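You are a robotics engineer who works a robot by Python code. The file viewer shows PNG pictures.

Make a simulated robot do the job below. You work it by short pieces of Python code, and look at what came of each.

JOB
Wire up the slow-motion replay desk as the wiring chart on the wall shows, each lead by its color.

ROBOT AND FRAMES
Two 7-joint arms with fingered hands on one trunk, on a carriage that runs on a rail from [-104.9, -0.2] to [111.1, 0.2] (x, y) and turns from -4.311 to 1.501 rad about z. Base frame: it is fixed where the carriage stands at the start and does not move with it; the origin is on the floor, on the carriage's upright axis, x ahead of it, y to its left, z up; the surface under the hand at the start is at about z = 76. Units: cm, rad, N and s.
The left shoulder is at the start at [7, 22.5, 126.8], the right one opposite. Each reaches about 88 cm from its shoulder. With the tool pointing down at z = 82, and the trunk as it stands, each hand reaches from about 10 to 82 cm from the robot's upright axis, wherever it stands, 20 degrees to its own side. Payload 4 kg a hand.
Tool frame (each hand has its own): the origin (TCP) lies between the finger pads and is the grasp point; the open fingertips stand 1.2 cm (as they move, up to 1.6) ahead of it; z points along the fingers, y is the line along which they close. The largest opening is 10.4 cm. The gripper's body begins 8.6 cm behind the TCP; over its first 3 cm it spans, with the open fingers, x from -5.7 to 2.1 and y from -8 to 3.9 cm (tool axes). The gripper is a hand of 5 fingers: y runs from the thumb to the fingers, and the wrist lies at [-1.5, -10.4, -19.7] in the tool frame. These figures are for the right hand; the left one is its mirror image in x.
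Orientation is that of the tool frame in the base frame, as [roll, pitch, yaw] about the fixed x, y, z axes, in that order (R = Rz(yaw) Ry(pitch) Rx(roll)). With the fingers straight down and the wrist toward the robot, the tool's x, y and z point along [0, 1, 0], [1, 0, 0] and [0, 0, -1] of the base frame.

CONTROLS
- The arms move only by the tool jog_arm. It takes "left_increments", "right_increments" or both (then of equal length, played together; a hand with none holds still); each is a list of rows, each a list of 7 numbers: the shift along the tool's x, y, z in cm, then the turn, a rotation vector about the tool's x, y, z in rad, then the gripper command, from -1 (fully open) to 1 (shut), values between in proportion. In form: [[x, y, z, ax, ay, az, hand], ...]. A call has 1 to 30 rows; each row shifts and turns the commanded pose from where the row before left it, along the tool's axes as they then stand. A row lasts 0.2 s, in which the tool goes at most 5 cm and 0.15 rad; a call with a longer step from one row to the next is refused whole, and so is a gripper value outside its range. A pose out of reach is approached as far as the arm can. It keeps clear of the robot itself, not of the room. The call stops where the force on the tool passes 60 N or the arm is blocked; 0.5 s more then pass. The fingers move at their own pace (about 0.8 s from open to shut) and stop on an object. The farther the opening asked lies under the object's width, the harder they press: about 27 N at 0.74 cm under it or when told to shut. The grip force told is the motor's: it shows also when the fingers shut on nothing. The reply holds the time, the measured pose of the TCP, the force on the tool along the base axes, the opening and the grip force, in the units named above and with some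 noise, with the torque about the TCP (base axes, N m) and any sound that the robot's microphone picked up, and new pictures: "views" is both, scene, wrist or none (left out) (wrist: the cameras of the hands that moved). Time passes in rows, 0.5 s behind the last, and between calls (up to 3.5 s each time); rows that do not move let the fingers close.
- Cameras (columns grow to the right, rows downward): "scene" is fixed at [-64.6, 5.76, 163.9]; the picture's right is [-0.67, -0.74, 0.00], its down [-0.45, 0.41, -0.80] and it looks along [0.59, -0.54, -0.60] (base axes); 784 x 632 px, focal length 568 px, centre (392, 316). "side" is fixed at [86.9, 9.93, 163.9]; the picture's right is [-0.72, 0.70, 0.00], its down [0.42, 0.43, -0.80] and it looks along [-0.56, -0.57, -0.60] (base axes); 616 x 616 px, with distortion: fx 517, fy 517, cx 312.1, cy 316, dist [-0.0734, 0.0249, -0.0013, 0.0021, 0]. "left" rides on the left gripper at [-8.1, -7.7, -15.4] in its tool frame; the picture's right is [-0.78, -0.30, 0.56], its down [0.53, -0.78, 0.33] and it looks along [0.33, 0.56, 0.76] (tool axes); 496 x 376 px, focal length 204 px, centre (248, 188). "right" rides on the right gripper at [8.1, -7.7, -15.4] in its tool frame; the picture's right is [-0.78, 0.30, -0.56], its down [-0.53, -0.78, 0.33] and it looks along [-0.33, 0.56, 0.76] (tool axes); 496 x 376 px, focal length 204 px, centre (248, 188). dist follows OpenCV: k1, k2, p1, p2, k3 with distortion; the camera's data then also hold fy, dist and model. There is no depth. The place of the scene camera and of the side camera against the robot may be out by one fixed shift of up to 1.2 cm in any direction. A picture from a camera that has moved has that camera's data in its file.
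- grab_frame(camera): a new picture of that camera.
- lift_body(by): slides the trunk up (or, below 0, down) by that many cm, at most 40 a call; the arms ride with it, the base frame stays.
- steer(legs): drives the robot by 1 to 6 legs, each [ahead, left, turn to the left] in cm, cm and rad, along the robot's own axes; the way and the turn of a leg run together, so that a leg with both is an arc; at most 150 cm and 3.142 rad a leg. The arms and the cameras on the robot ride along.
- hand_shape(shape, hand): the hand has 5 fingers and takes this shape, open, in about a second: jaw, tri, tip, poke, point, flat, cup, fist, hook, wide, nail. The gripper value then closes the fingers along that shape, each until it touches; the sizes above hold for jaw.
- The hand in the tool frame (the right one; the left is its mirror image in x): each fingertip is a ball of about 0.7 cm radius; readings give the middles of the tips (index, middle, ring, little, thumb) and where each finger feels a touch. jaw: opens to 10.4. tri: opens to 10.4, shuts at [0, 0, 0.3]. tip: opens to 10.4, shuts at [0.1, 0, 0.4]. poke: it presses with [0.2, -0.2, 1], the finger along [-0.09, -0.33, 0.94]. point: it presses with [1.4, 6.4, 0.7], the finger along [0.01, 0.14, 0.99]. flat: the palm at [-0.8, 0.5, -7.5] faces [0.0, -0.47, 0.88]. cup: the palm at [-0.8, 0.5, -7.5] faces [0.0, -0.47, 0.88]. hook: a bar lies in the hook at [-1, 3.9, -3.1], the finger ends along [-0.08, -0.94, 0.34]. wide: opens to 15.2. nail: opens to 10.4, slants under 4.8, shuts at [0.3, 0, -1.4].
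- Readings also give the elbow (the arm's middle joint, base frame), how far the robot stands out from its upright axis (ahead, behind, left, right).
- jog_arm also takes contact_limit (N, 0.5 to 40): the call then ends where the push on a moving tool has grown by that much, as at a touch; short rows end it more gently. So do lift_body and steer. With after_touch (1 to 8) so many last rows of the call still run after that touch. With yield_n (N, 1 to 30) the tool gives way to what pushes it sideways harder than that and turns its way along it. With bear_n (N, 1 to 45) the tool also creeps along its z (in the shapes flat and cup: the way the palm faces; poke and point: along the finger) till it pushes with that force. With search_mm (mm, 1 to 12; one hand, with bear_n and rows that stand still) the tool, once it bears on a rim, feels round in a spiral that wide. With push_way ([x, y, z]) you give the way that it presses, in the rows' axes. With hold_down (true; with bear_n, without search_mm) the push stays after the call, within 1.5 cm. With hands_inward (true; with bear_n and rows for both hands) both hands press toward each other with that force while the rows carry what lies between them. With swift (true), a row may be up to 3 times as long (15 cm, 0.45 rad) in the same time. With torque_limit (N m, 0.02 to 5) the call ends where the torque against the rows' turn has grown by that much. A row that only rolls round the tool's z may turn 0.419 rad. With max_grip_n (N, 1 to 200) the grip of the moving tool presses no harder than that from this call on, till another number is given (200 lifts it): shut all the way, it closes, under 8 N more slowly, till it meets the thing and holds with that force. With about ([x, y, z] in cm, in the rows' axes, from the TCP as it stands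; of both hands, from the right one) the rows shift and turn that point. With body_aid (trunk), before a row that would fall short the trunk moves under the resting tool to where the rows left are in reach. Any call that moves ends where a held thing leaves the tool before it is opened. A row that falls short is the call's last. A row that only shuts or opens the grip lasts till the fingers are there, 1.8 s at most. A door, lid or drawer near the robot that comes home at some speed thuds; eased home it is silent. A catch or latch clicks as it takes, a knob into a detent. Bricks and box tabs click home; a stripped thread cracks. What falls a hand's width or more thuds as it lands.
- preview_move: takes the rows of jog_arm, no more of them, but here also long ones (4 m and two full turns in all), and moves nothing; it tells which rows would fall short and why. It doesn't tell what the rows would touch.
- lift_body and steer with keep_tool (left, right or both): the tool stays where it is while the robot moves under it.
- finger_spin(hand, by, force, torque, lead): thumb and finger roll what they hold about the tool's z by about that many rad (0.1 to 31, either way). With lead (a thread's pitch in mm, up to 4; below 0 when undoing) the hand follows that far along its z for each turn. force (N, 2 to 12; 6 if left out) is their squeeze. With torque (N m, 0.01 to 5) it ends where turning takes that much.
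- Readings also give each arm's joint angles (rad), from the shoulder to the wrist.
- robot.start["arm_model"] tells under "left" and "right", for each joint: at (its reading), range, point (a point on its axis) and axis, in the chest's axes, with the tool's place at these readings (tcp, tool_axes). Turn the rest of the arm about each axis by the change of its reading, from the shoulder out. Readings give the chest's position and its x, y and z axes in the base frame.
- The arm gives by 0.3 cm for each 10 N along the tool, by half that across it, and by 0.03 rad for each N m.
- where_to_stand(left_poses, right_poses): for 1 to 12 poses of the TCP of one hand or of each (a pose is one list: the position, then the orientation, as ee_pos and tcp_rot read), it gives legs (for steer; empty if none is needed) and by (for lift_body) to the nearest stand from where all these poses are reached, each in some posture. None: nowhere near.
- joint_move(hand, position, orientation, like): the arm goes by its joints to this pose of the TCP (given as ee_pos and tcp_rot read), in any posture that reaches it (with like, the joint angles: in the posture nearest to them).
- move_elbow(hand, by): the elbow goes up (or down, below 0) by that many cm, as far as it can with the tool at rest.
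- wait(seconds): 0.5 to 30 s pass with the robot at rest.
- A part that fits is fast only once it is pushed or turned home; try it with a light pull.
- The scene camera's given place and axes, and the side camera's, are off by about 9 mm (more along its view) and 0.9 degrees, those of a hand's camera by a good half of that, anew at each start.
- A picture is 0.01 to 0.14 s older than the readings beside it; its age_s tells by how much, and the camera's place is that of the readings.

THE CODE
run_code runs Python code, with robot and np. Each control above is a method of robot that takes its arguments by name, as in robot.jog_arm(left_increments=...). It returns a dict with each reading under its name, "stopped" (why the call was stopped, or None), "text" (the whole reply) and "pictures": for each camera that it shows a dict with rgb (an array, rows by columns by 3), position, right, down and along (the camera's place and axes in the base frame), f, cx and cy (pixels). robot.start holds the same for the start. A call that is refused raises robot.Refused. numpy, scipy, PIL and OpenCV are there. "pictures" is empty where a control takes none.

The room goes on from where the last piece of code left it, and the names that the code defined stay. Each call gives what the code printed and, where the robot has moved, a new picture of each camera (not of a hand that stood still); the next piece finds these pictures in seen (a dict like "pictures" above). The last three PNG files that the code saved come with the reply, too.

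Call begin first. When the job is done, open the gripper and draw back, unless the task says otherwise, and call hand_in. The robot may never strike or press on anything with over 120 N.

Request:
begin()

```text
The code runs in /workdir/runs/start0.
clock: 0.0
left_ee_pos: [62.83, -0.52, 112.43]
left_tcp_rot: [3.141, -0.002, 1.572]
left_wrist_force: [-0.2, 0.5, 0.2]
left_moment: [0.01, 0.01, 0.03]
left_gripper_width: 10.37
left_grip_force: 0.0
left_shape: jaw
left_fingertips: [[-0.55, 5.83, 0.31], [1.15, 5.92, 0.37], [2.75, 6.01, -0.03], [4.35, 5.66, -1.91], [-0.03, -5.99, 0.14]]
left_joint angles: [1.272, 0.176, -0.997, 1.529, 0.614, -1.737, 0.977]
left_elbow: [39.63, 26.73, 117.7]
right_ee_pos: [31.5, -48.06, 107.82]
right_tcp_rot: [-3.14, 0.001, 1.572]
right_wrist_force: [-0.2, -0.2, 0.2]
right_moment: [-0.03, -0.02, 0.01]
right_gripper_width: 10.37
right_grip_force: 0.2
right_shape: jaw
right_fingertips: [[0.62, 5.77, 0.28], [-0.99, 5.94, 0.36], [-2.77, 5.9, 0.04], [-4.3, 5.65, -1.92], [-0.01, -5.8, 0.14]]
right_joint angles: [0.169, 2.536, -1.028, 2.302, 0.937, 0.164, 1.082]
right_elbow: [3.58, -43.2, 153.55]
trunk travel left (down, up): [-76.3, 17.7]
robot x, y, heading: [0.14, -0.11, -0.0]
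stands out: [133.2, 126.9, 34.2, 54.9]
chest position: [0.11, 0.04, 126.74]
chest axes: [[1.0, 0.0, 0.0], [0.0, 1.0, 0.0], [0.0, 0.0, 1.0]]
at 0 s; pictures: scene, right, left, side
```

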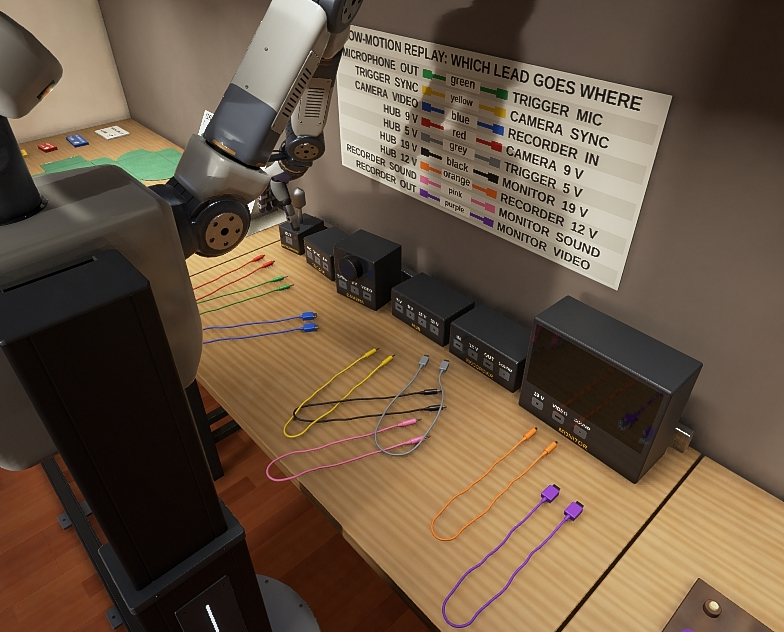

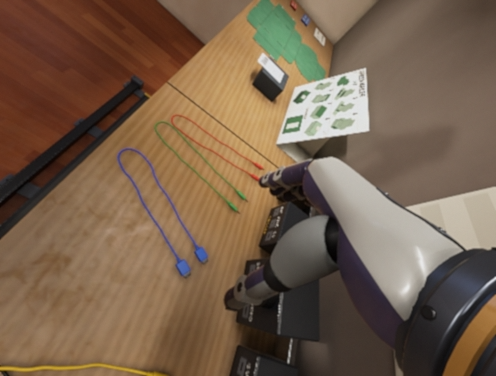

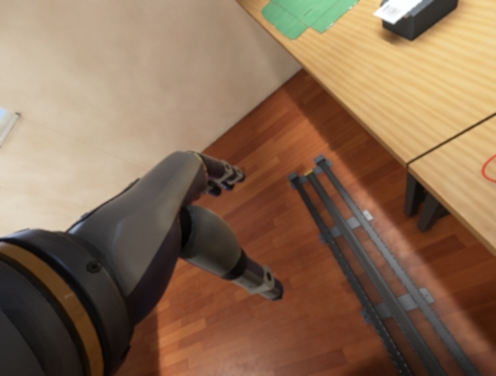

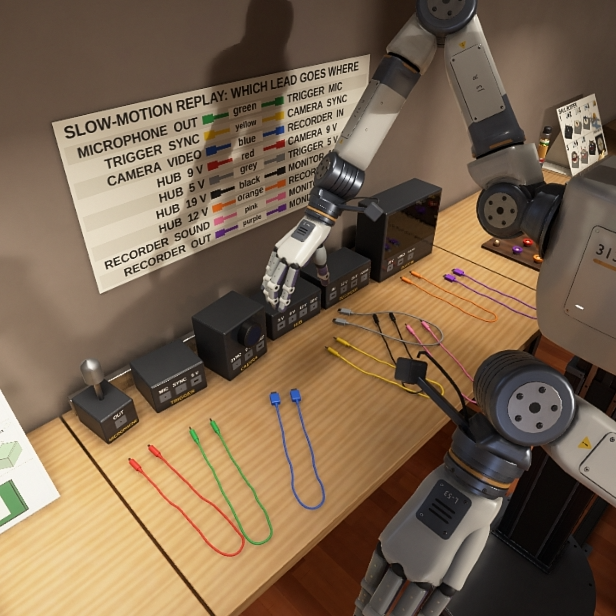

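```python
from PIL import Image
import cv2, json, os
print(robot.start.keys())
print({k:v for k,v in robot.start.items() if k not in ('pictures',)})
for k,p in robot.start['pictures'].items():
    print(k, {a:(b if a!='rgb' else b.shape) for a,b in p.items()})
def crop(p, box, s, name):
    rgb = p['rgb'] if isinstance(p,dict) else p
    im=Image.fromarray(rgb).crop(box)
    im=im.resize((int(im.width*s),int(im.height*s)),Image.LANCZOS)
    im.save(name); return im
P=robot.start['pictures']
crop(P['scene'],(260,190,720,500),3,'a.png')
crop(P['side'],(50,170,460,480),3,'b.png')
crop(P['scene'],(330,10,690,300),3,'c.png')
print([m for m in dir(robot) if not m.startswith('_')])
```

```text
dict_keys(['stopped', 'text', 'clock', 'left_ee_pos', 'left_tcp_rot', 'left_wrist_force', 'left_moment', 'left_gripper_width', 'left_grip_force', 'left_shape', 'left_fingertips', 'left_joint angles', 'left_elbow', 'right_ee_pos', 'right_tcp_rot', 'right_wrist_force', 'right_moment', 'right_gripper_width', 'right_grip_force', 'right_shape', 'right_fingertips', 'right_joint angles', 'right_elbow', 'trunk travel left (down, up)', 'robot x, y, heading', 'stands out', 'chest position', 'chest axes', 'pictures', 'arm_model'])
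{'stopped': None, 'text': 'clock: 0.0\nleft_ee_pos: [62.83, -0.52, 112.43]\nleft_tcp_rot: [3.141, -0.002, 1.572]\nleft_wrist_force: [-0.2, 0.5, 0.2]\nleft_moment: [0.01, 0.01, 0.03]\nleft_gripper_width: 10.37\nleft_grip_force: 0.0\nleft_shape: jaw\nleft_fingertips: [[-0.55, 5.83, 0.31], [1.15, 5.92, 0.37], [2.75, 6.01, -0.03], [4.35, 5.66, -1.91], [-0.03, -5.99, 0.14]]\nleft_joint angles: [1.272, 0.176, -0.997, 1.529, 0.614, -1.737, 0.977]\nleft_elbow: [39.63, 26.73, 117.7]\nright_ee_pos: [31.5, -48.06, 107.82]\nright_tcp_rot: [-3.14, 0.001, 1.572]\nright_wrist_force: [-0.2, -0.2, 0.2]\nright_moment: [-0.03, -0.02, 0.01]\nright_gripper_width: 10.37\nright_grip_force: 0.2\nright_shape: jaw\nright_fingertips: [[0.62, 5.77, 0.28], [-0.99, 5.94, 0.36], [-2.77, 5.9, 0.04], [-4.3, 5.65, -1.92], [-0.01, -5.8, 0.14]]\nright_joint angles: [0.169, 2.536, -1.028, 2.302, 0.937, 0.164, 1.082]\nright_elbow: [3.58, -43.2, 153.55]\ntrunk travel left (down, up): [-76.3, 17.7]\nrobot x, y, heading: [0.14, -0.11, -0.0]\nstands out: [133.2, 126.9, 34.2, 54.9]\nchest position: [0.11, 0.04, 126.74]\nchest axes: [[1.0, 0.0, 0.0], [0.0, 1.0, 0.0], [0.0, 0.0, 1.0]]', 'clock': 0.0, 'left_ee_pos': [62.83, -0.52, 112.43], 'left_tcp_rot': [3.141, -0.002, 1.572], 'left_wrist_force': [-0.2, 0.5, 0.2], 'left_moment': [0.01, 0.01, 0.03], 'left_gripper_width': 10.37, 'left_grip_force': 0.0, 'left_shape': 'jaw', 'left_fingertips': [[-0.55, 5.83, 0.31], [1.15, 5.92, 0.37], [2.75, 6.01, -0.03], [4.35, 5.66, -1.91], [-0.03, -5.99, 0.14]], 'left_joint angles': [1.272, 0.176, -0.997, 1.529, 0.614, -1.737, 0.977], 'left_elbow': [39.63, 26.73, 117.7], 'right_ee_pos': [31.5, -48.06, 107.82], 'right_tcp_rot': [-3.14, 0.001, 1.572], 'right_wrist_force': [-0.2, -0.2, 0.2], 'right_moment': [-0.03, -0.02, 0.01], 'right_gripper_width':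 10.37, 'right_grip_force': 0.2, 'right_shape': 'jaw', 'right_fingertips': [[0.62, 5.77, 0.28], [-0.99, 5.94, 0.36], [-2.77, 5.9, 0.04], [-4.3, 5.65, -1.92], [-0.01, -5.8, 0.14]], 'right_joint angles': [0.169, 2.536, -1.028, 2.302, 0.937, 0.164, 1.082], 'right_elbow': [3.58, -43.2, 153.55], 'trunk travel left (down, up)': [-76.3, 17.7], 'robot x, y, heading': [0.14, -0.11, -0.0], 'stands out': [133.2, 126.9, 34.2, 54.9], 'chest position': [0.11, 0.04, 126.74], 'chest axes': [[1.0, 0.0, 0.0], [0.0, 1.0, 0.0], [0.0, 0.0, 1.0]], 'arm_model': {'left': {'at': [1.27165, 0.17645, -0.99641, 1.52891, 0.61366, -1.73643, 0.97773], 'range': [[-1.15192, 2.96706], [-0.40143, 2.56563], [-2.56563, 2.56563], [0.03491, 2.51327], [-2.86234, 2.86234], [-2.00713, 2.00713], [-3.00197, 3.00197]], 'point': [[7.0, 15.5, 0.0], [7.0, 22.5, 0.0], [16.59, 24.29, -2.96], [39.58, 26.81, -8.91], [44.92, 18.85, -4.79], [52.32, 1.05, 5.29], [55.64, 1.05, 0.9]], 'axis': [[0.0, -1.0, 0.0], [0.2948, 0.0, 0.9556], [-0.9407, -0.1756, 0.2902], [-0.1563, -0.5349, -0.8304], [-0.3401, 0.8184, -0.4631], [-0.6618, -0.5582, -0.5004], [-0.6028, -0.0005, 0.7979]], 'slides': [False, False, False, False, False, False, False], 'tcp': [62.79, -0.44, -14.43], 'tool_axes': [[0.0004, 1.0, 0.0009], [1.0, -0.0004, 0.0013], [0.0013, 0.0009, -1.0]]}, 'right': {'at': [0.16912, 2.53596, -1.0287, 2.30139, 0.93707, 0.16476, 1.08245], 'range': [[-1.15192, 2.96706], [-0.40143, 2.56563], [-2.56563, 2.56563], [0.03491, 2.51327], [-2.86234, 2.86234], [-2.00713, 2.00713], [-3.00197, 3.00197]], 'point': [[7.0, -15.5, 0.0], [7.0, -22.5, 0.0], [5.59, -28.31, 8.27], [3.47, -43.26, 26.77], [9.51, -46.53, 18.91], [21.09, -49.68, 0.76], [24.4, -49.68, -3.64]], 'axis': [[0.0, -1.0, 0.0], [-0.9857, 0.0, -0.1683], [-0.1384, -0.5692, 0.8105], [0.795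, 0.4242, 0.4337], [0.5322, -0.1447, -0.8341], [0.7053, -0.4692, 0.5314], [0.6018, 0.0001, -0.7986]], 'slides': [False, False, False, False, False, False, False], 'tcp': [31.53, -48.18, -18.97], 'tool_axes': [[-0.0001, 1.0, 0.0001], [1.0, 0.0001, 0.0], [0.0, 0.0001, -1.0]]}}}
scene {'position': array([-64.6 ,   5.76, 163.9 ]), 'right': array([-0.6719, -0.7406,  0.    ]), 'down': array([-0.4468,  0.4054, -0.7975]), 'along': array([ 0.5906, -0.5359, -0.6033]), 'f': 567.9, 'cx': 392.0, 'cy': 316.0, 'age_s': 0.029, 'rgb': (632, 784, 3)}
right {'position': array([ 23.93, -40.13, 123.18]), 'right': array([ 0.2973, -0.7766,  0.5554]), 'down': array([-0.776 , -0.5355, -0.3333]), 'along': array([ 0.5563, -0.3319, -0.7619]), 'f': 204.5, 'cx': 248.0, 'cy': 188.0, 'age_s': 0.042, 'rgb': (376, 496, 3)}
left {'position': array([ 55.14,  -8.68, 127.73]), 'right': array([-0.2967, -0.7747, -0.5583]), 'down': array([-0.7751,  0.5369, -0.3331]), 'along': array([ 0.5578,  0.334 , -0.7598]), 'f': 204.5, 'cx': 248.0, 'cy': 188.0, 'age_s': 0.034, 'rgb': (376, 496, 3)}
side {'position': array([ 86.9 ,   9.93, 163.9 ]), 'right': array([-0.7168,  0.6973,  0.    ]), 'down': array([ 0.4212,  0.4329, -0.797 ]), 'along': array([-0.5557, -0.5712, -0.604 ]), 'f': 517.0, 'cx': 312.1, 'cy': 316.0, 'fy': 517.0, 'dist': array([-0.0734,  0.0249, -0.0013,  0.0021,  0.    ]), 'model': 'radial', 'age_s': 0.045, 'rgb': (616, 616, 3)}
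['Refused', 'start']
at 0 s; pictures: a.png, b.png, c.png
```

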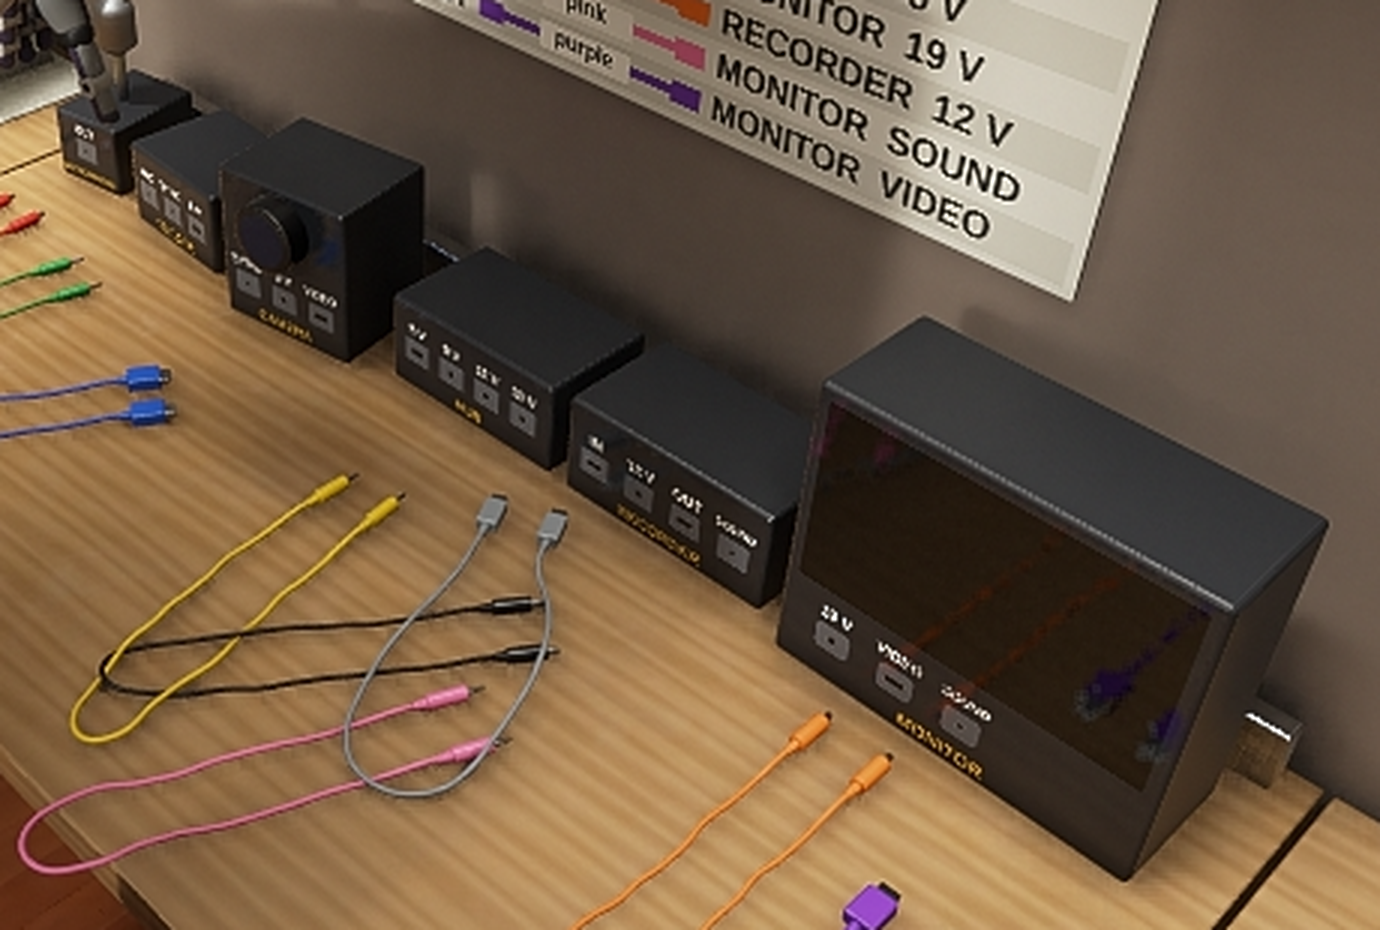

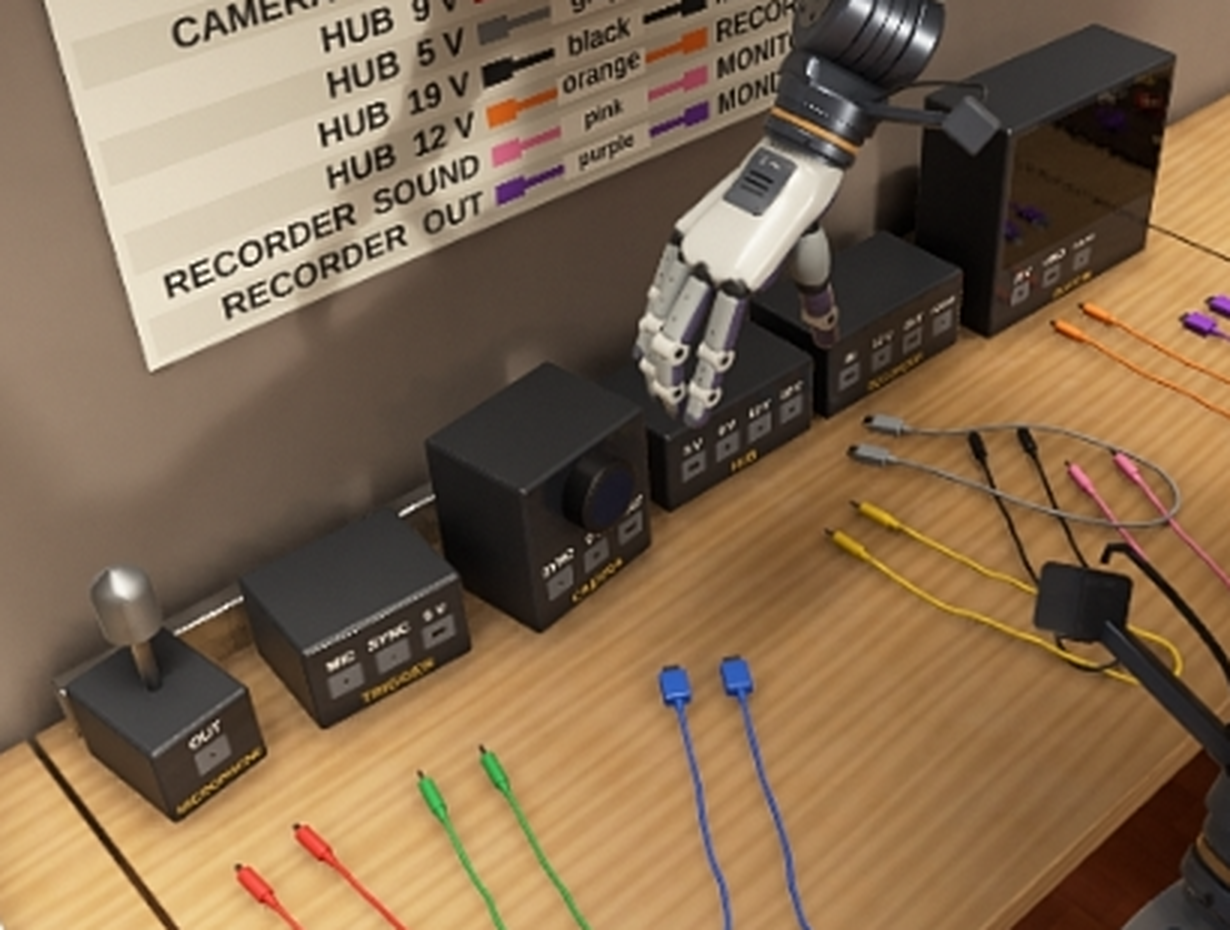

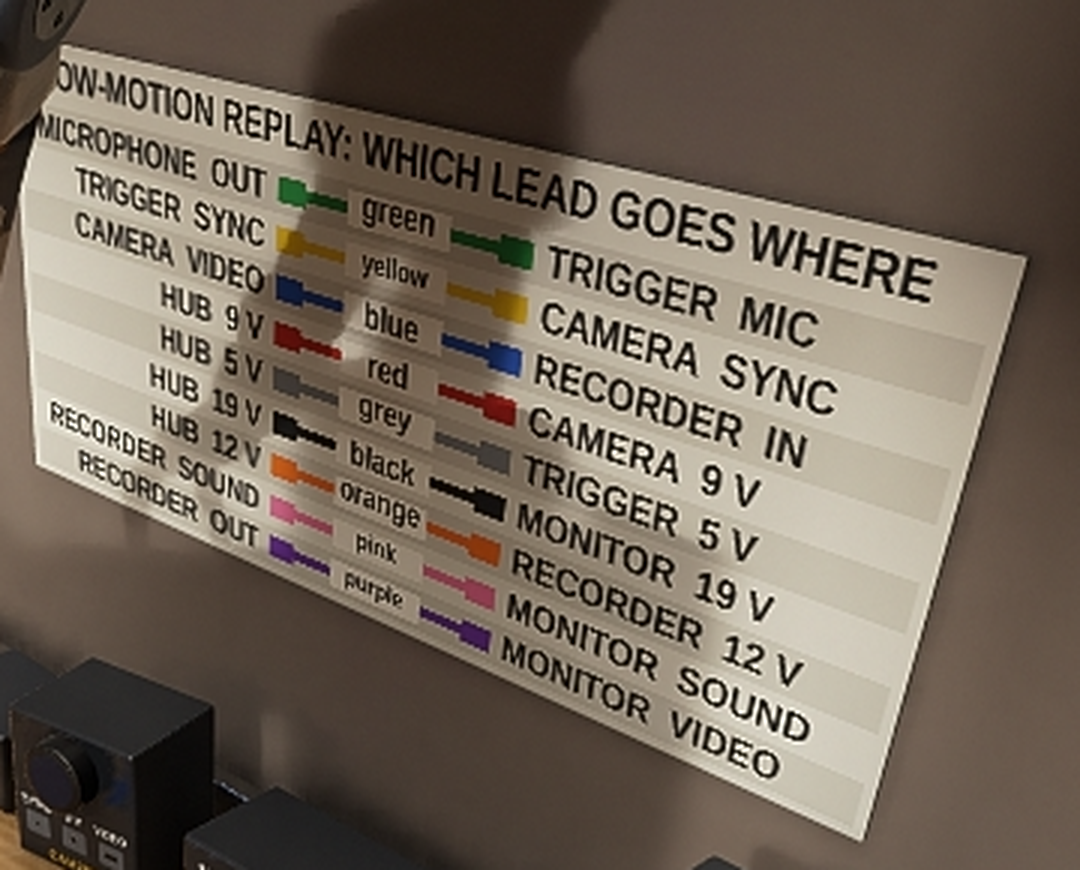

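```python
from scipy.spatial.transform import Rotation as Rot
np.set_printoptions(precision=2, suppress=True, linewidth=160)
def camR(p): return np.array([p['right'],p['down'],p['along']]).T
def ray(p,u,v):
    f=p['f']; fy=p.get('fy',f)
    if p.get('dist') is not None:
        K=np.array([[f,0,p['cx']],[0,fy,p['cy']],[0,0,1.]])
        x,y=cv2.undistortPoints(np.array([[[u,v]]],float),K,np.array(p['dist']))[0,0]
    else: x,y=(u-p['cx'])/f,(v-p['cy'])/fy
    d=camR(p)@np.array([x,y,1.]); return np.array(p['position'],float),d/np.linalg.norm(d)
def onplane(p,u,v,val,ax=2):
    o,d=ray(p,u,v); return o+d*(val-o[ax])/d[ax]
def proj(p,X):
    X=np.atleast_2d(X).astype(float); c=(X-np.array(p['position']))@camR(p)
    f=p['f']; fy=p.get('fy',f)
    if p.get('dist') is not None:
        K=np.array([[f,0,p['cx']],[0,fy,p['cy']],[0,0,1.]])
        return cv2.projectPoints(c,np.zeros(3),np.zeros(3),K,np.array(p['dist']))[0][:,0]
    return np.stack([p['cx']+f*c[:,0]/c[:,2],p['cy']+fy*c[:,1]/c[:,2]],1)
def tri(obs):
    A=np.zeros((3,3));b=np.zeros(3);rs=[]
    for p,u,v in obs:
        o,d=ray(p,u,v); M=np.eye(3)-np.outer(d,d); A+=M; b+=M@o; rs.append((o,M))
    X=np.linalg.solve(A,b); return X,[round(float(np.linalg.norm(M@(X-o))),2) for o,M in rs]
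S,D=P['scene'],P['side']
a=lambda u,v:(S,260+u/3,190+v/3); b=lambda u,v:(D,50+u/3,170+v/3)
pairs={'mic':((87,152),(212,754)),'tmic':((148,193),(346,680)),'tsync':((171,210),(392,655)),'t5':((197,230),(438,632)),
'csync':((247,283),(560,584)),'c9':((283,299),(596,554)),'cvid':((321,317),(630,528)),
'h5':((417,353),(693,466)),'h9':((451,374),(727,446)),'h12':((486,396),(760,426)),'h19':((522,418),(792,408)),
'rin':((594,464),(849,376)),'r12':((638,493),(881,357)),'rout':((684,522),(912,339)),'rsnd':((732,552),(942,321)),
'm19':((831,640),(1020,293)),'mvid':((894,681),(1051,275)),'msnd':((960,725),(1081,258)),
'blue1':((147,378),(675,686)),'blue2':((150,413),(736,676)),'y1':((332,488),(848,543)),'y2':((380,511),(876,515)),'or1':((810,732),(1070,331)),'or2':((871,773),(1098,313))}
for k,(x,y) in pairs.items(): print(k,*tri([a(*x),b(*y)]))
def ortho(p,x0,x1,y0,y1,z,s):
    # top view as the robot facing -y sees it: columns along -x, rows along +y
    xs=np.arange(x1,x0,-1/s); ys=np.arange(y0,y1,1/s)
    X,Y=np.meshgrid(xs,ys); pts=np.stack([X.ravel(),Y.ravel(),np.full(X.size,z)],1)
    uv=proj(p,pts).reshape(X.shape+(2,)).astype(np.float32)
    return cv2.remap(p['rgb'],uv[...,0],uv[...,1],cv2.INTER_CUBIC)
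o1=ortho(S,-60,80,-80,-10,76.3,9); o2=ortho(D,-60,80,-80,-10,76.3,9)
Image.fromarray(np.vstack([o1,o2])).save('a.png')
```

```text
mic [ 65.28 -70.92  80.22] [0.07, 0.07]
tmic [ 54.43 -70.49  80.43] [0.01, 0.01]
tsync [ 50.49 -70.31  80.43] [0.01, 0.01]
t5 [ 46.41 -70.24  80.16] [0.0, 0.0]
csync [ 36.27 -68.05  80.25] [0.07, 0.07]
c9 [ 32.04 -68.7   80.41] [0.06, 0.06]
cvid [ 27.87 -69.44  80.3 ] [0.09, 0.09]
h5 [ 18.58 -72.02  80.28] [0.07, 0.07]
h9 [ 14.55 -72.05  80.32] [0.08, 0.08]
h12 [ 10.49 -72.06  80.4 ] [0.06, 0.06]
h19 [  6.5  -72.05  80.44] [0.12, 0.12]
rin [ -1.07 -72.13  80.33] [0.16, 0.16]
r12 [ -5.52 -72.13  80.34] [0.11, 0.11]
rout [ -9.95 -72.14  80.37] [0.12, 0.12]
rsnd [-14.38 -72.15  80.45] [0.12, 0.12]
m19 [-24.31 -70.31  80.29] [0.18, 0.18]
mvid [-29.36 -70.28  80.34] [0.19, 0.19]
msnd [-34.4  -70.21  80.34] [0.19, 0.19]
blue1 [ 34.87 -55.93  76.72] [0.09, 0.09]
blue2 [ 30.8  -53.36  76.74] [0.03, 0.03]
y1 [ 13.36 -58.18  76.88] [0.09, 0.09]
y2 [  8.87 -59.15  76.82] [0.13, 0.13]
or1 [-26.81 -65.42  76.87] [0.23, 0.23]
or2 [-31.6  -65.46  76.93] [0.25, 0.25]
at 0 s; pictures: a.png
```

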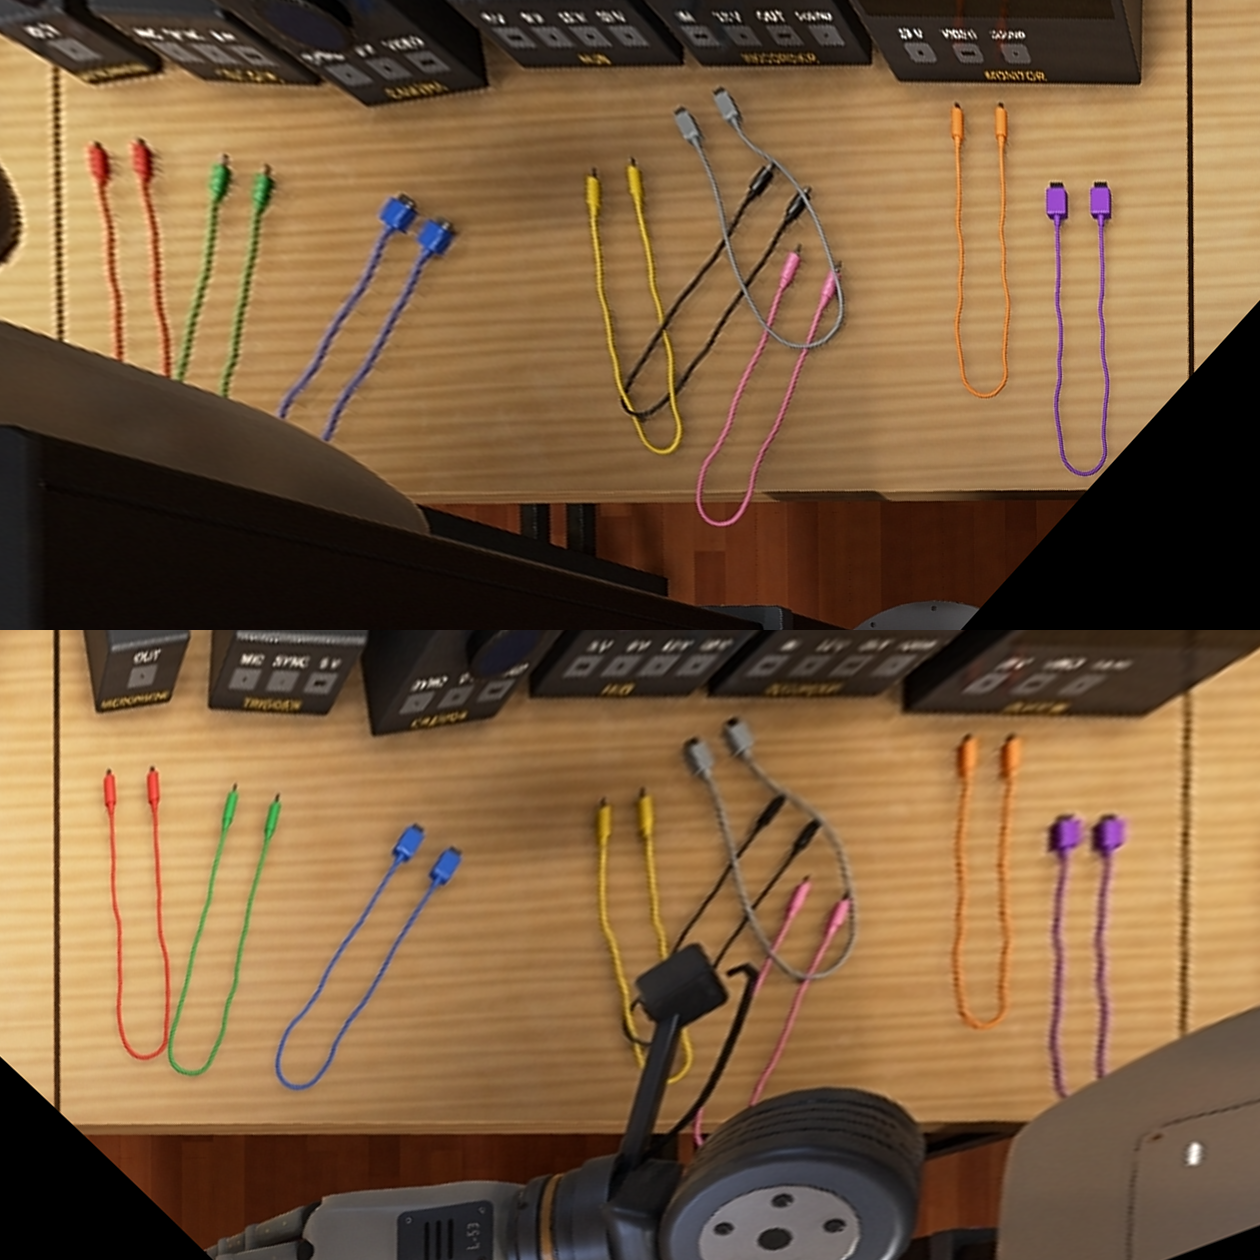

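```python
import time
t=time.time()
r=robot.steer(legs=[[0,0,-np.pi/2]])
print(r['text'], time.time()-t)
```

```text
clock: 4.4
left_ee_pos: [-0.89, -62.84, 112.31]
left_tcp_rot: [3.138, -0.001, -0.008]
left_wrist_force: [0.3, 0.6, -0.7]
left_moment: [0.0, -0.01, 0.03]
left_gripper_width: 10.37
left_grip_force: 0.1
left_shape: jaw
left_fingertips: [[-0.55, 5.83, 0.31], [1.15, 5.92, 0.37], [2.75, 6.01, -0.03], [4.35, 5.66, -1.91], [-0.03, -5.99, 0.14]]
left_joint angles: [1.272, 0.176, -0.997, 1.529, 0.614, -1.737, 0.977]
left_elbow: [26.63, -39.86, 117.97]
right_ee_pos: [-48.36, -31.21, 107.86]
right_tcp_rot: [-3.141, 0.001, -0.007]
right_wrist_force: [0.0, 0.2, -0.1]
right_moment: [0.0, -0.02, -0.04]
right_gripper_width: 10.37
right_grip_force: 0.1
right_shape: jaw
right_fingertips: [[0.62, 5.77, 0.28], [-0.99, 5.94, 0.36], [-2.77, 5.9, 0.04], [-4.3, 5.65, -1.92], [-0.01, -5.8, 0.14]]
right_joint angles: [0.169, 2.536, -1.028, 2.302, 0.937, 0.164, 1.082]
right_elbow: [-43.18, -3.3, 153.28]
trunk travel left (down, up): [-76.3, 17.7]
robot x, y, heading: [-0.07, 0.2, -1.579]
stands out: [70.4, 22.8, 133.2, 127.0]
chest position: [0.15, 0.02, 126.74]
chest axes: [[-0.0072, -1.0, -0.0002], [1.0, -0.0072, -0.0003], [0.0003, -0.0002, 1.0]] 5.85217547416687
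at 4 s; pictures: scene, right, left, side
```

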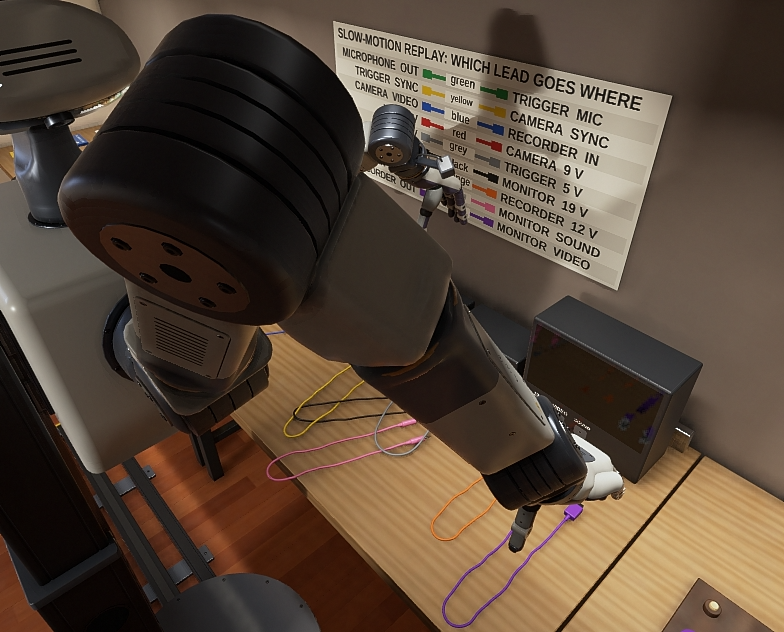

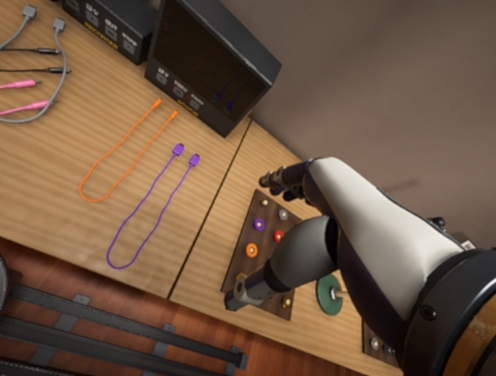

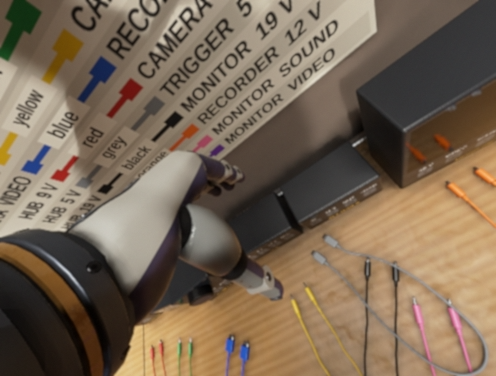

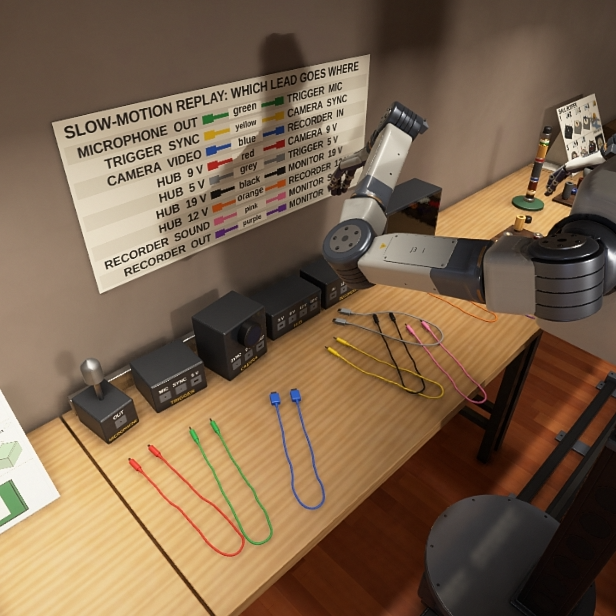

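```python
last=r
ims=[]
for sh in ['tri','tip','nail']:
    r=robot.hand_shape(shape=sh,hand='right')
    print(sh,'open',r['right_gripper_width'],r['right_fingertips'])
    for g in [0.2,0.5,0.75,1.0]:
        r=robot.jog_arm(right_increments=[[0,0,0,0,0,0,g]],views='wrist',max_grip_n=10)
        print('  ',g,r['right_gripper_width'],r['right_fingertips'])
        if g==0.75: ims.append(cv2.resize(r['pictures']['right']['rgb'][100:340,180:420],None,fx=2,fy=2,interpolation=cv2.INTER_CUBIC))
Image.fromarray(np.hstack(ims)).save('a.png')
print(r['text']); last=r
```

```text
tri open 10.2 [[0.85, 5.8, 0.26], [-0.94, 5.92, 0.39], [-2.5, -0.7, -5.23], [-3.59, -0.92, -5.52], [-0.01, -5.8, 0.14]]
   0.2 4.22 [[0.9, 2.72, 0.37], [-0.9, 2.68, 0.35], [-2.52, -0.65, -5.52], [-3.62, -0.75, -6.17], [0.02, -2.92, 0.31]]
   0.5 2.73 [[0.92, 1.9, 0.37], [-0.93, 2.04, 0.27], [-2.49, -0.76, -5.64], [-3.65, -0.83, -6.24], [-0.04, -2.08, 0.2]]
   0.75 1.42 [[0.96, 1.29, 0.41], [-0.87, 1.45, 0.32], [-2.47, -0.74, -5.54], [-3.65, -0.83, -6.24], [0.01, -1.52, 0.3]]
   1.0 0.0 [[0.91, 0.25, 0.42], [-0.93, 0.41, 0.32], [-2.46, -0.73, -5.66], [-3.55, -0.83, -6.27], [-0.03, -0.55, 0.31]]
tip open 9.32 [[0.23, 5.32, 0.45], [-0.95, -0.48, -4.35], [-2.46, -0.73, -5.66], [-3.65, -0.79, -6.21], [0.04, -5.62, 0.15]]
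   0.2 4.24 [[0.05, 2.81, 0.31], [-0.95, -0.38, -4.68], [-2.52, -0.75, -5.44], [-3.69, -0.82, -6.14], [-0.02, -2.97, 0.26]]
   0.5 2.68 [[0.04, 1.96, 0.42], [-0.95, -0.38, -4.68], [-2.52, -0.75, -5.44], [-3.57, -0.77, -6.1], [-0.06, -2.0, 0.29]]
   0.75 1.14 [[0.1, 1.34, 0.41], [-0.9, -0.35, -4.8], [-2.51, -0.8, -5.53], [-3.57, -0.8, -6.23], [-0.03, -1.4, 0.28]]
   1.0 0.01 [[0.17, 0.6, 0.36], [-0.96, -0.39, -4.95], [-2.49, -0.69, -5.77], [-3.54, -0.82, -6.27], [-0.02, -0.63, 0.25]]
nail open 9.68 [[0.0, 4.96, 0.46], [-0.99, -0.41, -4.73], [-2.48, -0.67, -5.63], [-3.54, -0.82, -6.27], [-0.02, -5.62, 0.26]]
   0.2 4.1 [[0.28, 2.65, -1.36], [-0.99, -0.41, -4.73], [-2.44, -0.76, -5.51], [-3.67, -0.8, -6.19], [0.14, -2.9, -1.48]]
   0.5 2.4 [[0.28, 1.52, -1.49], [-0.95, -0.42, -4.92], [-2.52, -0.77, -5.69], [-3.58, -0.79, -6.33], [0.18, -1.96, -1.7]]
   0.75 1.33 [[0.28, 1.44, -1.3], [-0.92, -0.38, -4.7], [-2.45, -0.78, -5.46], [-3.71, -0.74, -6.12], [0.23, -1.55, -1.55]]
   1.0 0.0 [[0.54, 0.35, -1.41], [-0.89, -0.4, -4.82], [-2.49, -0.75, -5.56], [-3.53, -0.83, -6.21], [0.29, -0.75, -1.52]]
clock: 23.9
left_ee_pos: [-0.94, -62.83, 112.32]
left_tcp_rot: [3.138, -0.002, -0.008]
left_wrist_force: [-0.3, 0.1, 0.2]
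left_mean force: [0.15, -0.2, -0.03]
left_moment: [0.01, -0.01, -0.04]
left_gripper_width: 10.37
left_grip_force: 0.0
left_shape: jaw
left_fingertips: [[-0.55, 5.83, 0.31], [1.15, 5.92, 0.37], [2.75, 6.01, -0.03], [4.35, 5.66, -1.91], [-0.03, -5.99, 0.14]]
left_joint angles: [1.272, 0.176, -0.997, 1.529, 0.614, -1.737, 0.977]
left_elbow: [26.63, -39.86, 117.97]
right_ee_pos: [-48.4, -31.18, 107.85]
right_tcp_rot: [-3.141, 0.001, -0.007]
right_wrist_force: [-0.1, -0.1, -1.0]
right_mean force: [-0.22, 0.01, 0.0]
right_moment: [0.06, -0.01, -0.02]
right_gripper_width: 0.0
right_grip_force: 9.5
right_shape: nail
right_fingertips: [[0.54, 0.35, -1.41], [-0.89, -0.4, -4.82], [-2.49, -0.75, -5.56], [-3.53, -0.83, -6.21], [0.29, -0.75, -1.52]]
right_joint angles: [0.169, 2.536, -1.028, 2.302, 0.937, 0.164, 1.082]
right_elbow: [-43.1, -3.38, 153.55]
right joints allow a turn about the tool's z of: [2.443, -6.283]
trunk travel left (down, up): [-76.3, 17.7]
robot x, y, heading: [-0.07, 0.2, -1.579]
stands out: [70.4, 22.8, 133.2, 127.0]
chest position: [0.11, 0.04, 126.74]
chest axes: [[-0.0075, -1.0, 0.0], [1.0, -0.0075, 0.0], [0.0, 0.0, 1.0]]
at 24 s; pictures: scene, right, side, a.png
```

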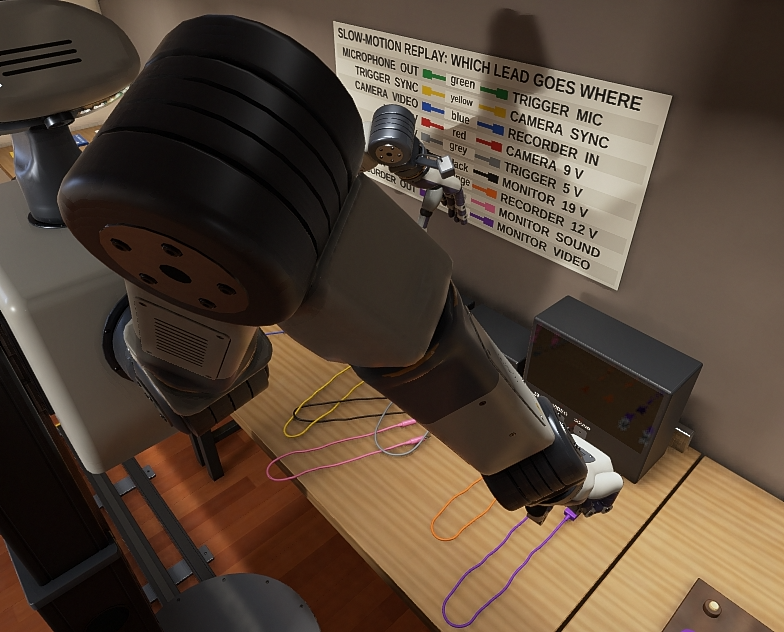

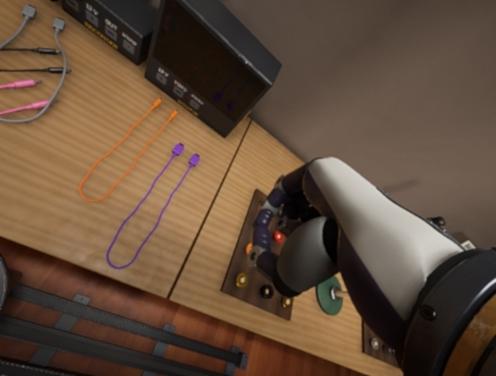

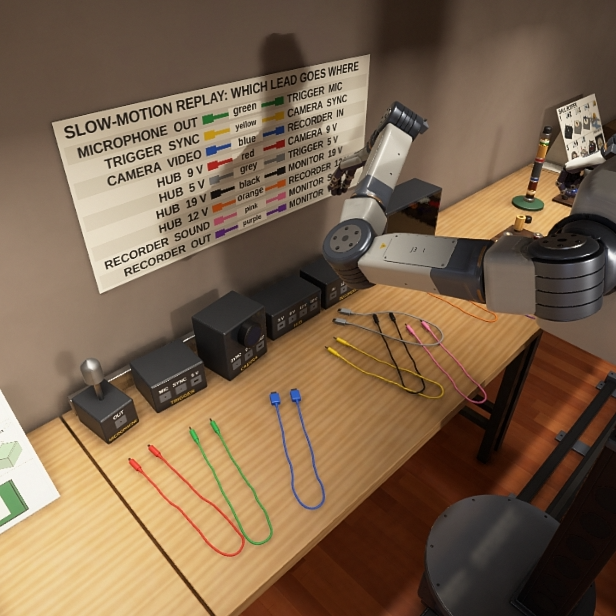

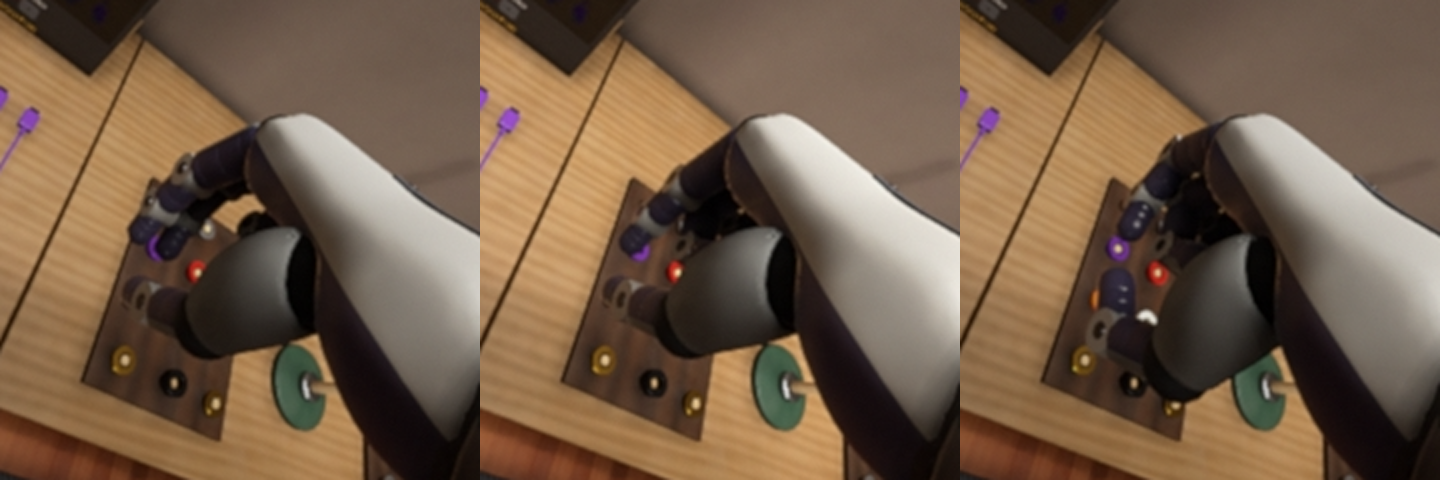

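```python
lib = r'''
import numpy as np, cv2
from PIL import Image, ImageDraw
from scipy.spatial.transform import Rotation as Rot
from scipy.optimize import least_squares
AM=robot.start['arm_model']
ST={'r':last}
def upd(r):
    ST['r']=r; return r
def pose(h,r=None):
    r=r or ST['r']; return np.array(r[h+'_ee_pos'],float), Rot.from_euler('xyz',r[h+'_tcp_rot']).as_matrix()
def eul(R): return [float(v) for v in Rot.from_matrix(R).as_euler('xyz')]
def Rz(a): return Rot.from_euler('z',a).as_matrix()
def workR(h,pitch,yaw=0,roll=0):
    # degrees; plug axis = -y turned by yaw about z; roll about the plug axis
    s,c=np.sin(np.radians(pitch)),np.cos(np.radians(pitch))
    y=np.array([-1.,0,0]) if h=='right' else np.array([1.,0,0]); z=np.array([0,-s,-c]); x=np.cross(y,z)
    return Rz(np.radians(yaw))@Rot.from_rotvec([0,-np.radians(roll),0]).as_matrix()@np.array([x,y,z]).T
def fk(h,q,chest=None):
    m=AM[h]; T=np.eye(4); pts=[]
    for i in range(7):
        p=np.array(m['point'][i]); a=np.array(m['axis'][i]); a=a/np.linalg.norm(a)
        pts.append(T[:3,:3]@p+T[:3,3])
        R=Rot.from_rotvec(a*(q[i]-m['at'][i])).as_matrix(); M=np.eye(4); M[:3,:3]=R; M[:3,3]=p-R@p; T=T@M
    tcp=T[:3,:3]@np.array(m['tcp'])+T[:3,3]; R=T[:3,:3]@np.array(m['tool_axes']).T
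    if chest is None: chest=(np.array(ST['r']['chest position']),np.array(ST['r']['chest axes']).T)
    c,C=chest
    return c+C@tcp, C@R, np.array(pts)@C.T+c
def ik(h,pos,R,q0,chest=None,w=0.02):
    rg=np.array(AM[h]['range']); q0=np.clip(q0,rg[:,0]+.06,rg[:,1]-.06)
    def f(q):
        p,Q,_=fk(h,q,chest); return np.r_[p-pos,30*Rot.from_matrix(Q@R.T).as_rotvec(),w*(q-q0)]
    s=least_squares(f,q0,bounds=(rg[:,0]+.05,rg[:,1]-.05),max_nfev=60); return s.x, np.linalg.norm(s.fun[:6])
def margin(h,q):
    rg=np.array(AM[h]['range']); return np.minimum(q-rg[:,0],rg[:,1]-q)
def chestat(x,z,hd=-np.pi/2): return (np.array([x,0,z],float),Rz(hd))
G={'left':-1.0,'right':1.0}
def gval(w): return float(np.clip(1-w/5.2,-1,1))
def rows_to(p0,R0,p1,R1,g,step=3.0,astep=0.12,n=None):
    rv=Rot.from_matrix(R0.T@R1).as_rotvec()
    if n is None: n=max(1,int(np.ceil(np.linalg.norm(p1-p0)/step)),int(np.ceil(np.linalg.norm(rv)/astep)))
    rows=[];R=R0
    for i in range(n):
        rows.append([float(v) for v in np.r_[R.T@(p1-p0)/n,rv/n,g]]); R=R@Rot.from_rotvec(rv/n).as_matrix()
    return rows
def jog(h,rows,**kw):
    kw.setdefault('views','none')
    for i in range(0,len(rows),30):
        r=upd(robot.jog_arm(**{h+'_increments':rows[i:i+30]},**kw))
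        if r['stopped']: print('STOPPED:',r['stopped']); break
    G[h]=rows[-1][6]
    return r
def goto(h,pos=None,R=None,g=None,step=3.0,astep=0.12,fix=0,**kw):
    p0,R0=pose(h); pos=p0 if pos is None else np.array(pos,float); R=R0 if R is None else R
    g=G[h] if g is None else g
    r=jog(h,rows_to(p0,R0,pos,R,g,step,astep),**kw)
    for k in range(fix):
        p0,R0=pose(h)
        if r['stopped'] or (np.linalg.norm(p0-pos)<0.1 and Rot.from_matrix(R0.T@R).magnitude()<0.012): break
        r=jog(h,rows_to(p0,R0,pos,R,g,step,astep),**kw)
    p0,R0=pose(h); e=np.linalg.norm(p0-pos); ea=Rot.from_matrix(R0.T@R).magnitude()
    if (e>0.4 or ea>0.03) and not r['stopped']: print('goto off by',round(e,2),round(ea,3))
    return r
def brief(h,r=None):
    r=r or ST['r']
    skip=('fingertips','joints allow','chest','stands out','trunk travel','robot x','clock','_shape','elbow')
    o='left' if h=='right' else 'right'
    print(' | '.join(l.replace(h+'_','') for l in r['text'].split('\n') if not l.startswith(o) and not any(s in l for s in skip)))
def grab(c):
    r=robot.grab_frame(camera=c); p=dict(r['pictures'][c])
    if c in('left','right'): p['tool']=pose(c,r) if c+'_ee_pos' in r else pose(c)
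    p['cam']=c
    return p
'''
exec(lib); open('lib1.py','w').write(lib)
rng=np.random.default_rng(0)
for h,xr in (('right',[0,15,30,45]),):
  for xb in xr:
    for zc in (126,116):
        sols=[]
        for k in range(12):
            rg=np.array(AM[h]['range']); q0=rng.uniform(rg[:,0],rg[:,1])*0.7
            q,e=ik(h,np.array([0,-68,80.3]),workR(h,45),q0,chestat(xb,zc))
            if e<0.1: sols.append((margin(h,q).min(),q))
        sols.sort(key=lambda s:-s[0])
        if sols:
            q=sols[0][1]; pts=fk(h,q,chestat(xb,zc))[2]
            print(h,xb,zc,len(sols),round(sols[0][0],2),q,'elbow',pts[3],'wrist',pts[5])
        else: print(h,xb,zc,'none')
r=robot.grab_frame(camera='left'); print(r.keys(), r['text'])
```

```text
right 0 126 9 0.07 [ 1.   -0.33 -1.79  0.42 -2.79  1.39 -0.07] elbow [ -9.63 -33.32 108.62] wrist [ 10.44 -52.99  93.19]
right 0 116 9 0.17 [ 0.8  -0.23 -0.93  0.91 -0.47 -1.67  2.64] elbow [-13.21 -31.37  94.09] wrist [ 10.44 -53.    93.19]
right 15 126 11 0.39 [ 0.54 -0.01 -0.65  1.04 -0.67 -1.36  2.55] elbow [ -5.83 -25.72  97.59] wrist [ 10.44 -52.99  93.19]
right 15 116 10 0.44 [ 1.45  0.21 -2.12  1.33 -2.42  1.52  0.15] elbow [-13.05 -40.21 110.88] wrist [ 10.44 -52.99  93.19]
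right 30 126 11 0.42 [ 0.37  0.02 -0.12  1.21  2.34  1.05 -0.95] elbow [  7.11 -21.15  95.02] wrist [ 10.45 -52.99  93.19]
right 30 116 11 0.61 [ 0.45  0.21 -0.35  1.48 -0.53 -1.39  2.14] elbow [  0.97 -23.06  86.68] wrist [ 10.44 -52.99  93.19]
right 45 126 12 0.78 [ 0.4   0.39 -0.23  1.14 -0.43 -0.94  2.22] elbow [ 10.16 -21.24  97.63] wrist [ 10.44 -52.99  93.19]
right 45 116 9 0.8 [ 0.41  0.4  -0.13  1.42 -0.33 -1.17  1.98] elbow [  9.45 -21.36  88.01] wrist [ 10.44 -52.99  93.19]
dict_keys(['stopped', 'text', 'taken', 'pictures']) taken
at 24 s; pictures: none, as the robot has not moved
```

```python
qn=np.array([0.4,0.2,-0.3,1.3,-0.45,-1.2,2.2])
for h,x in (('right',-32),('left',32)):
    q,e=ik(h,np.array([x,-52,103.]),workR(h,45),qn); print(h,q,e,fk(h,q)[2][[3,5]], margin(h,q).min())
r=upd(robot.jog_arm(left_increments=[[0,-4,0,0,0,0,-1]]*1,views='none')); print(pose('left')[0])
```

```text
right [ 0.2   0.34 -0.24  2.25 -0.47 -1.82  1.86] 2.256248412513182e-05 [[-33.25 -15.15  95.54]
 [-21.56 -36.99 115.89]] 0.18594887917851444
left [ 0.19  0.34 -0.22  2.26 -0.47 -1.83  1.87] 2.2791878812705196e-05 [[ 33.38 -15.26  95.5 ]
 [ 21.56 -36.98 115.89]] 0.18084195072262998
[ -1.09 -58.83 112.25]
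at 25 s; pictures: scene, left, side
```

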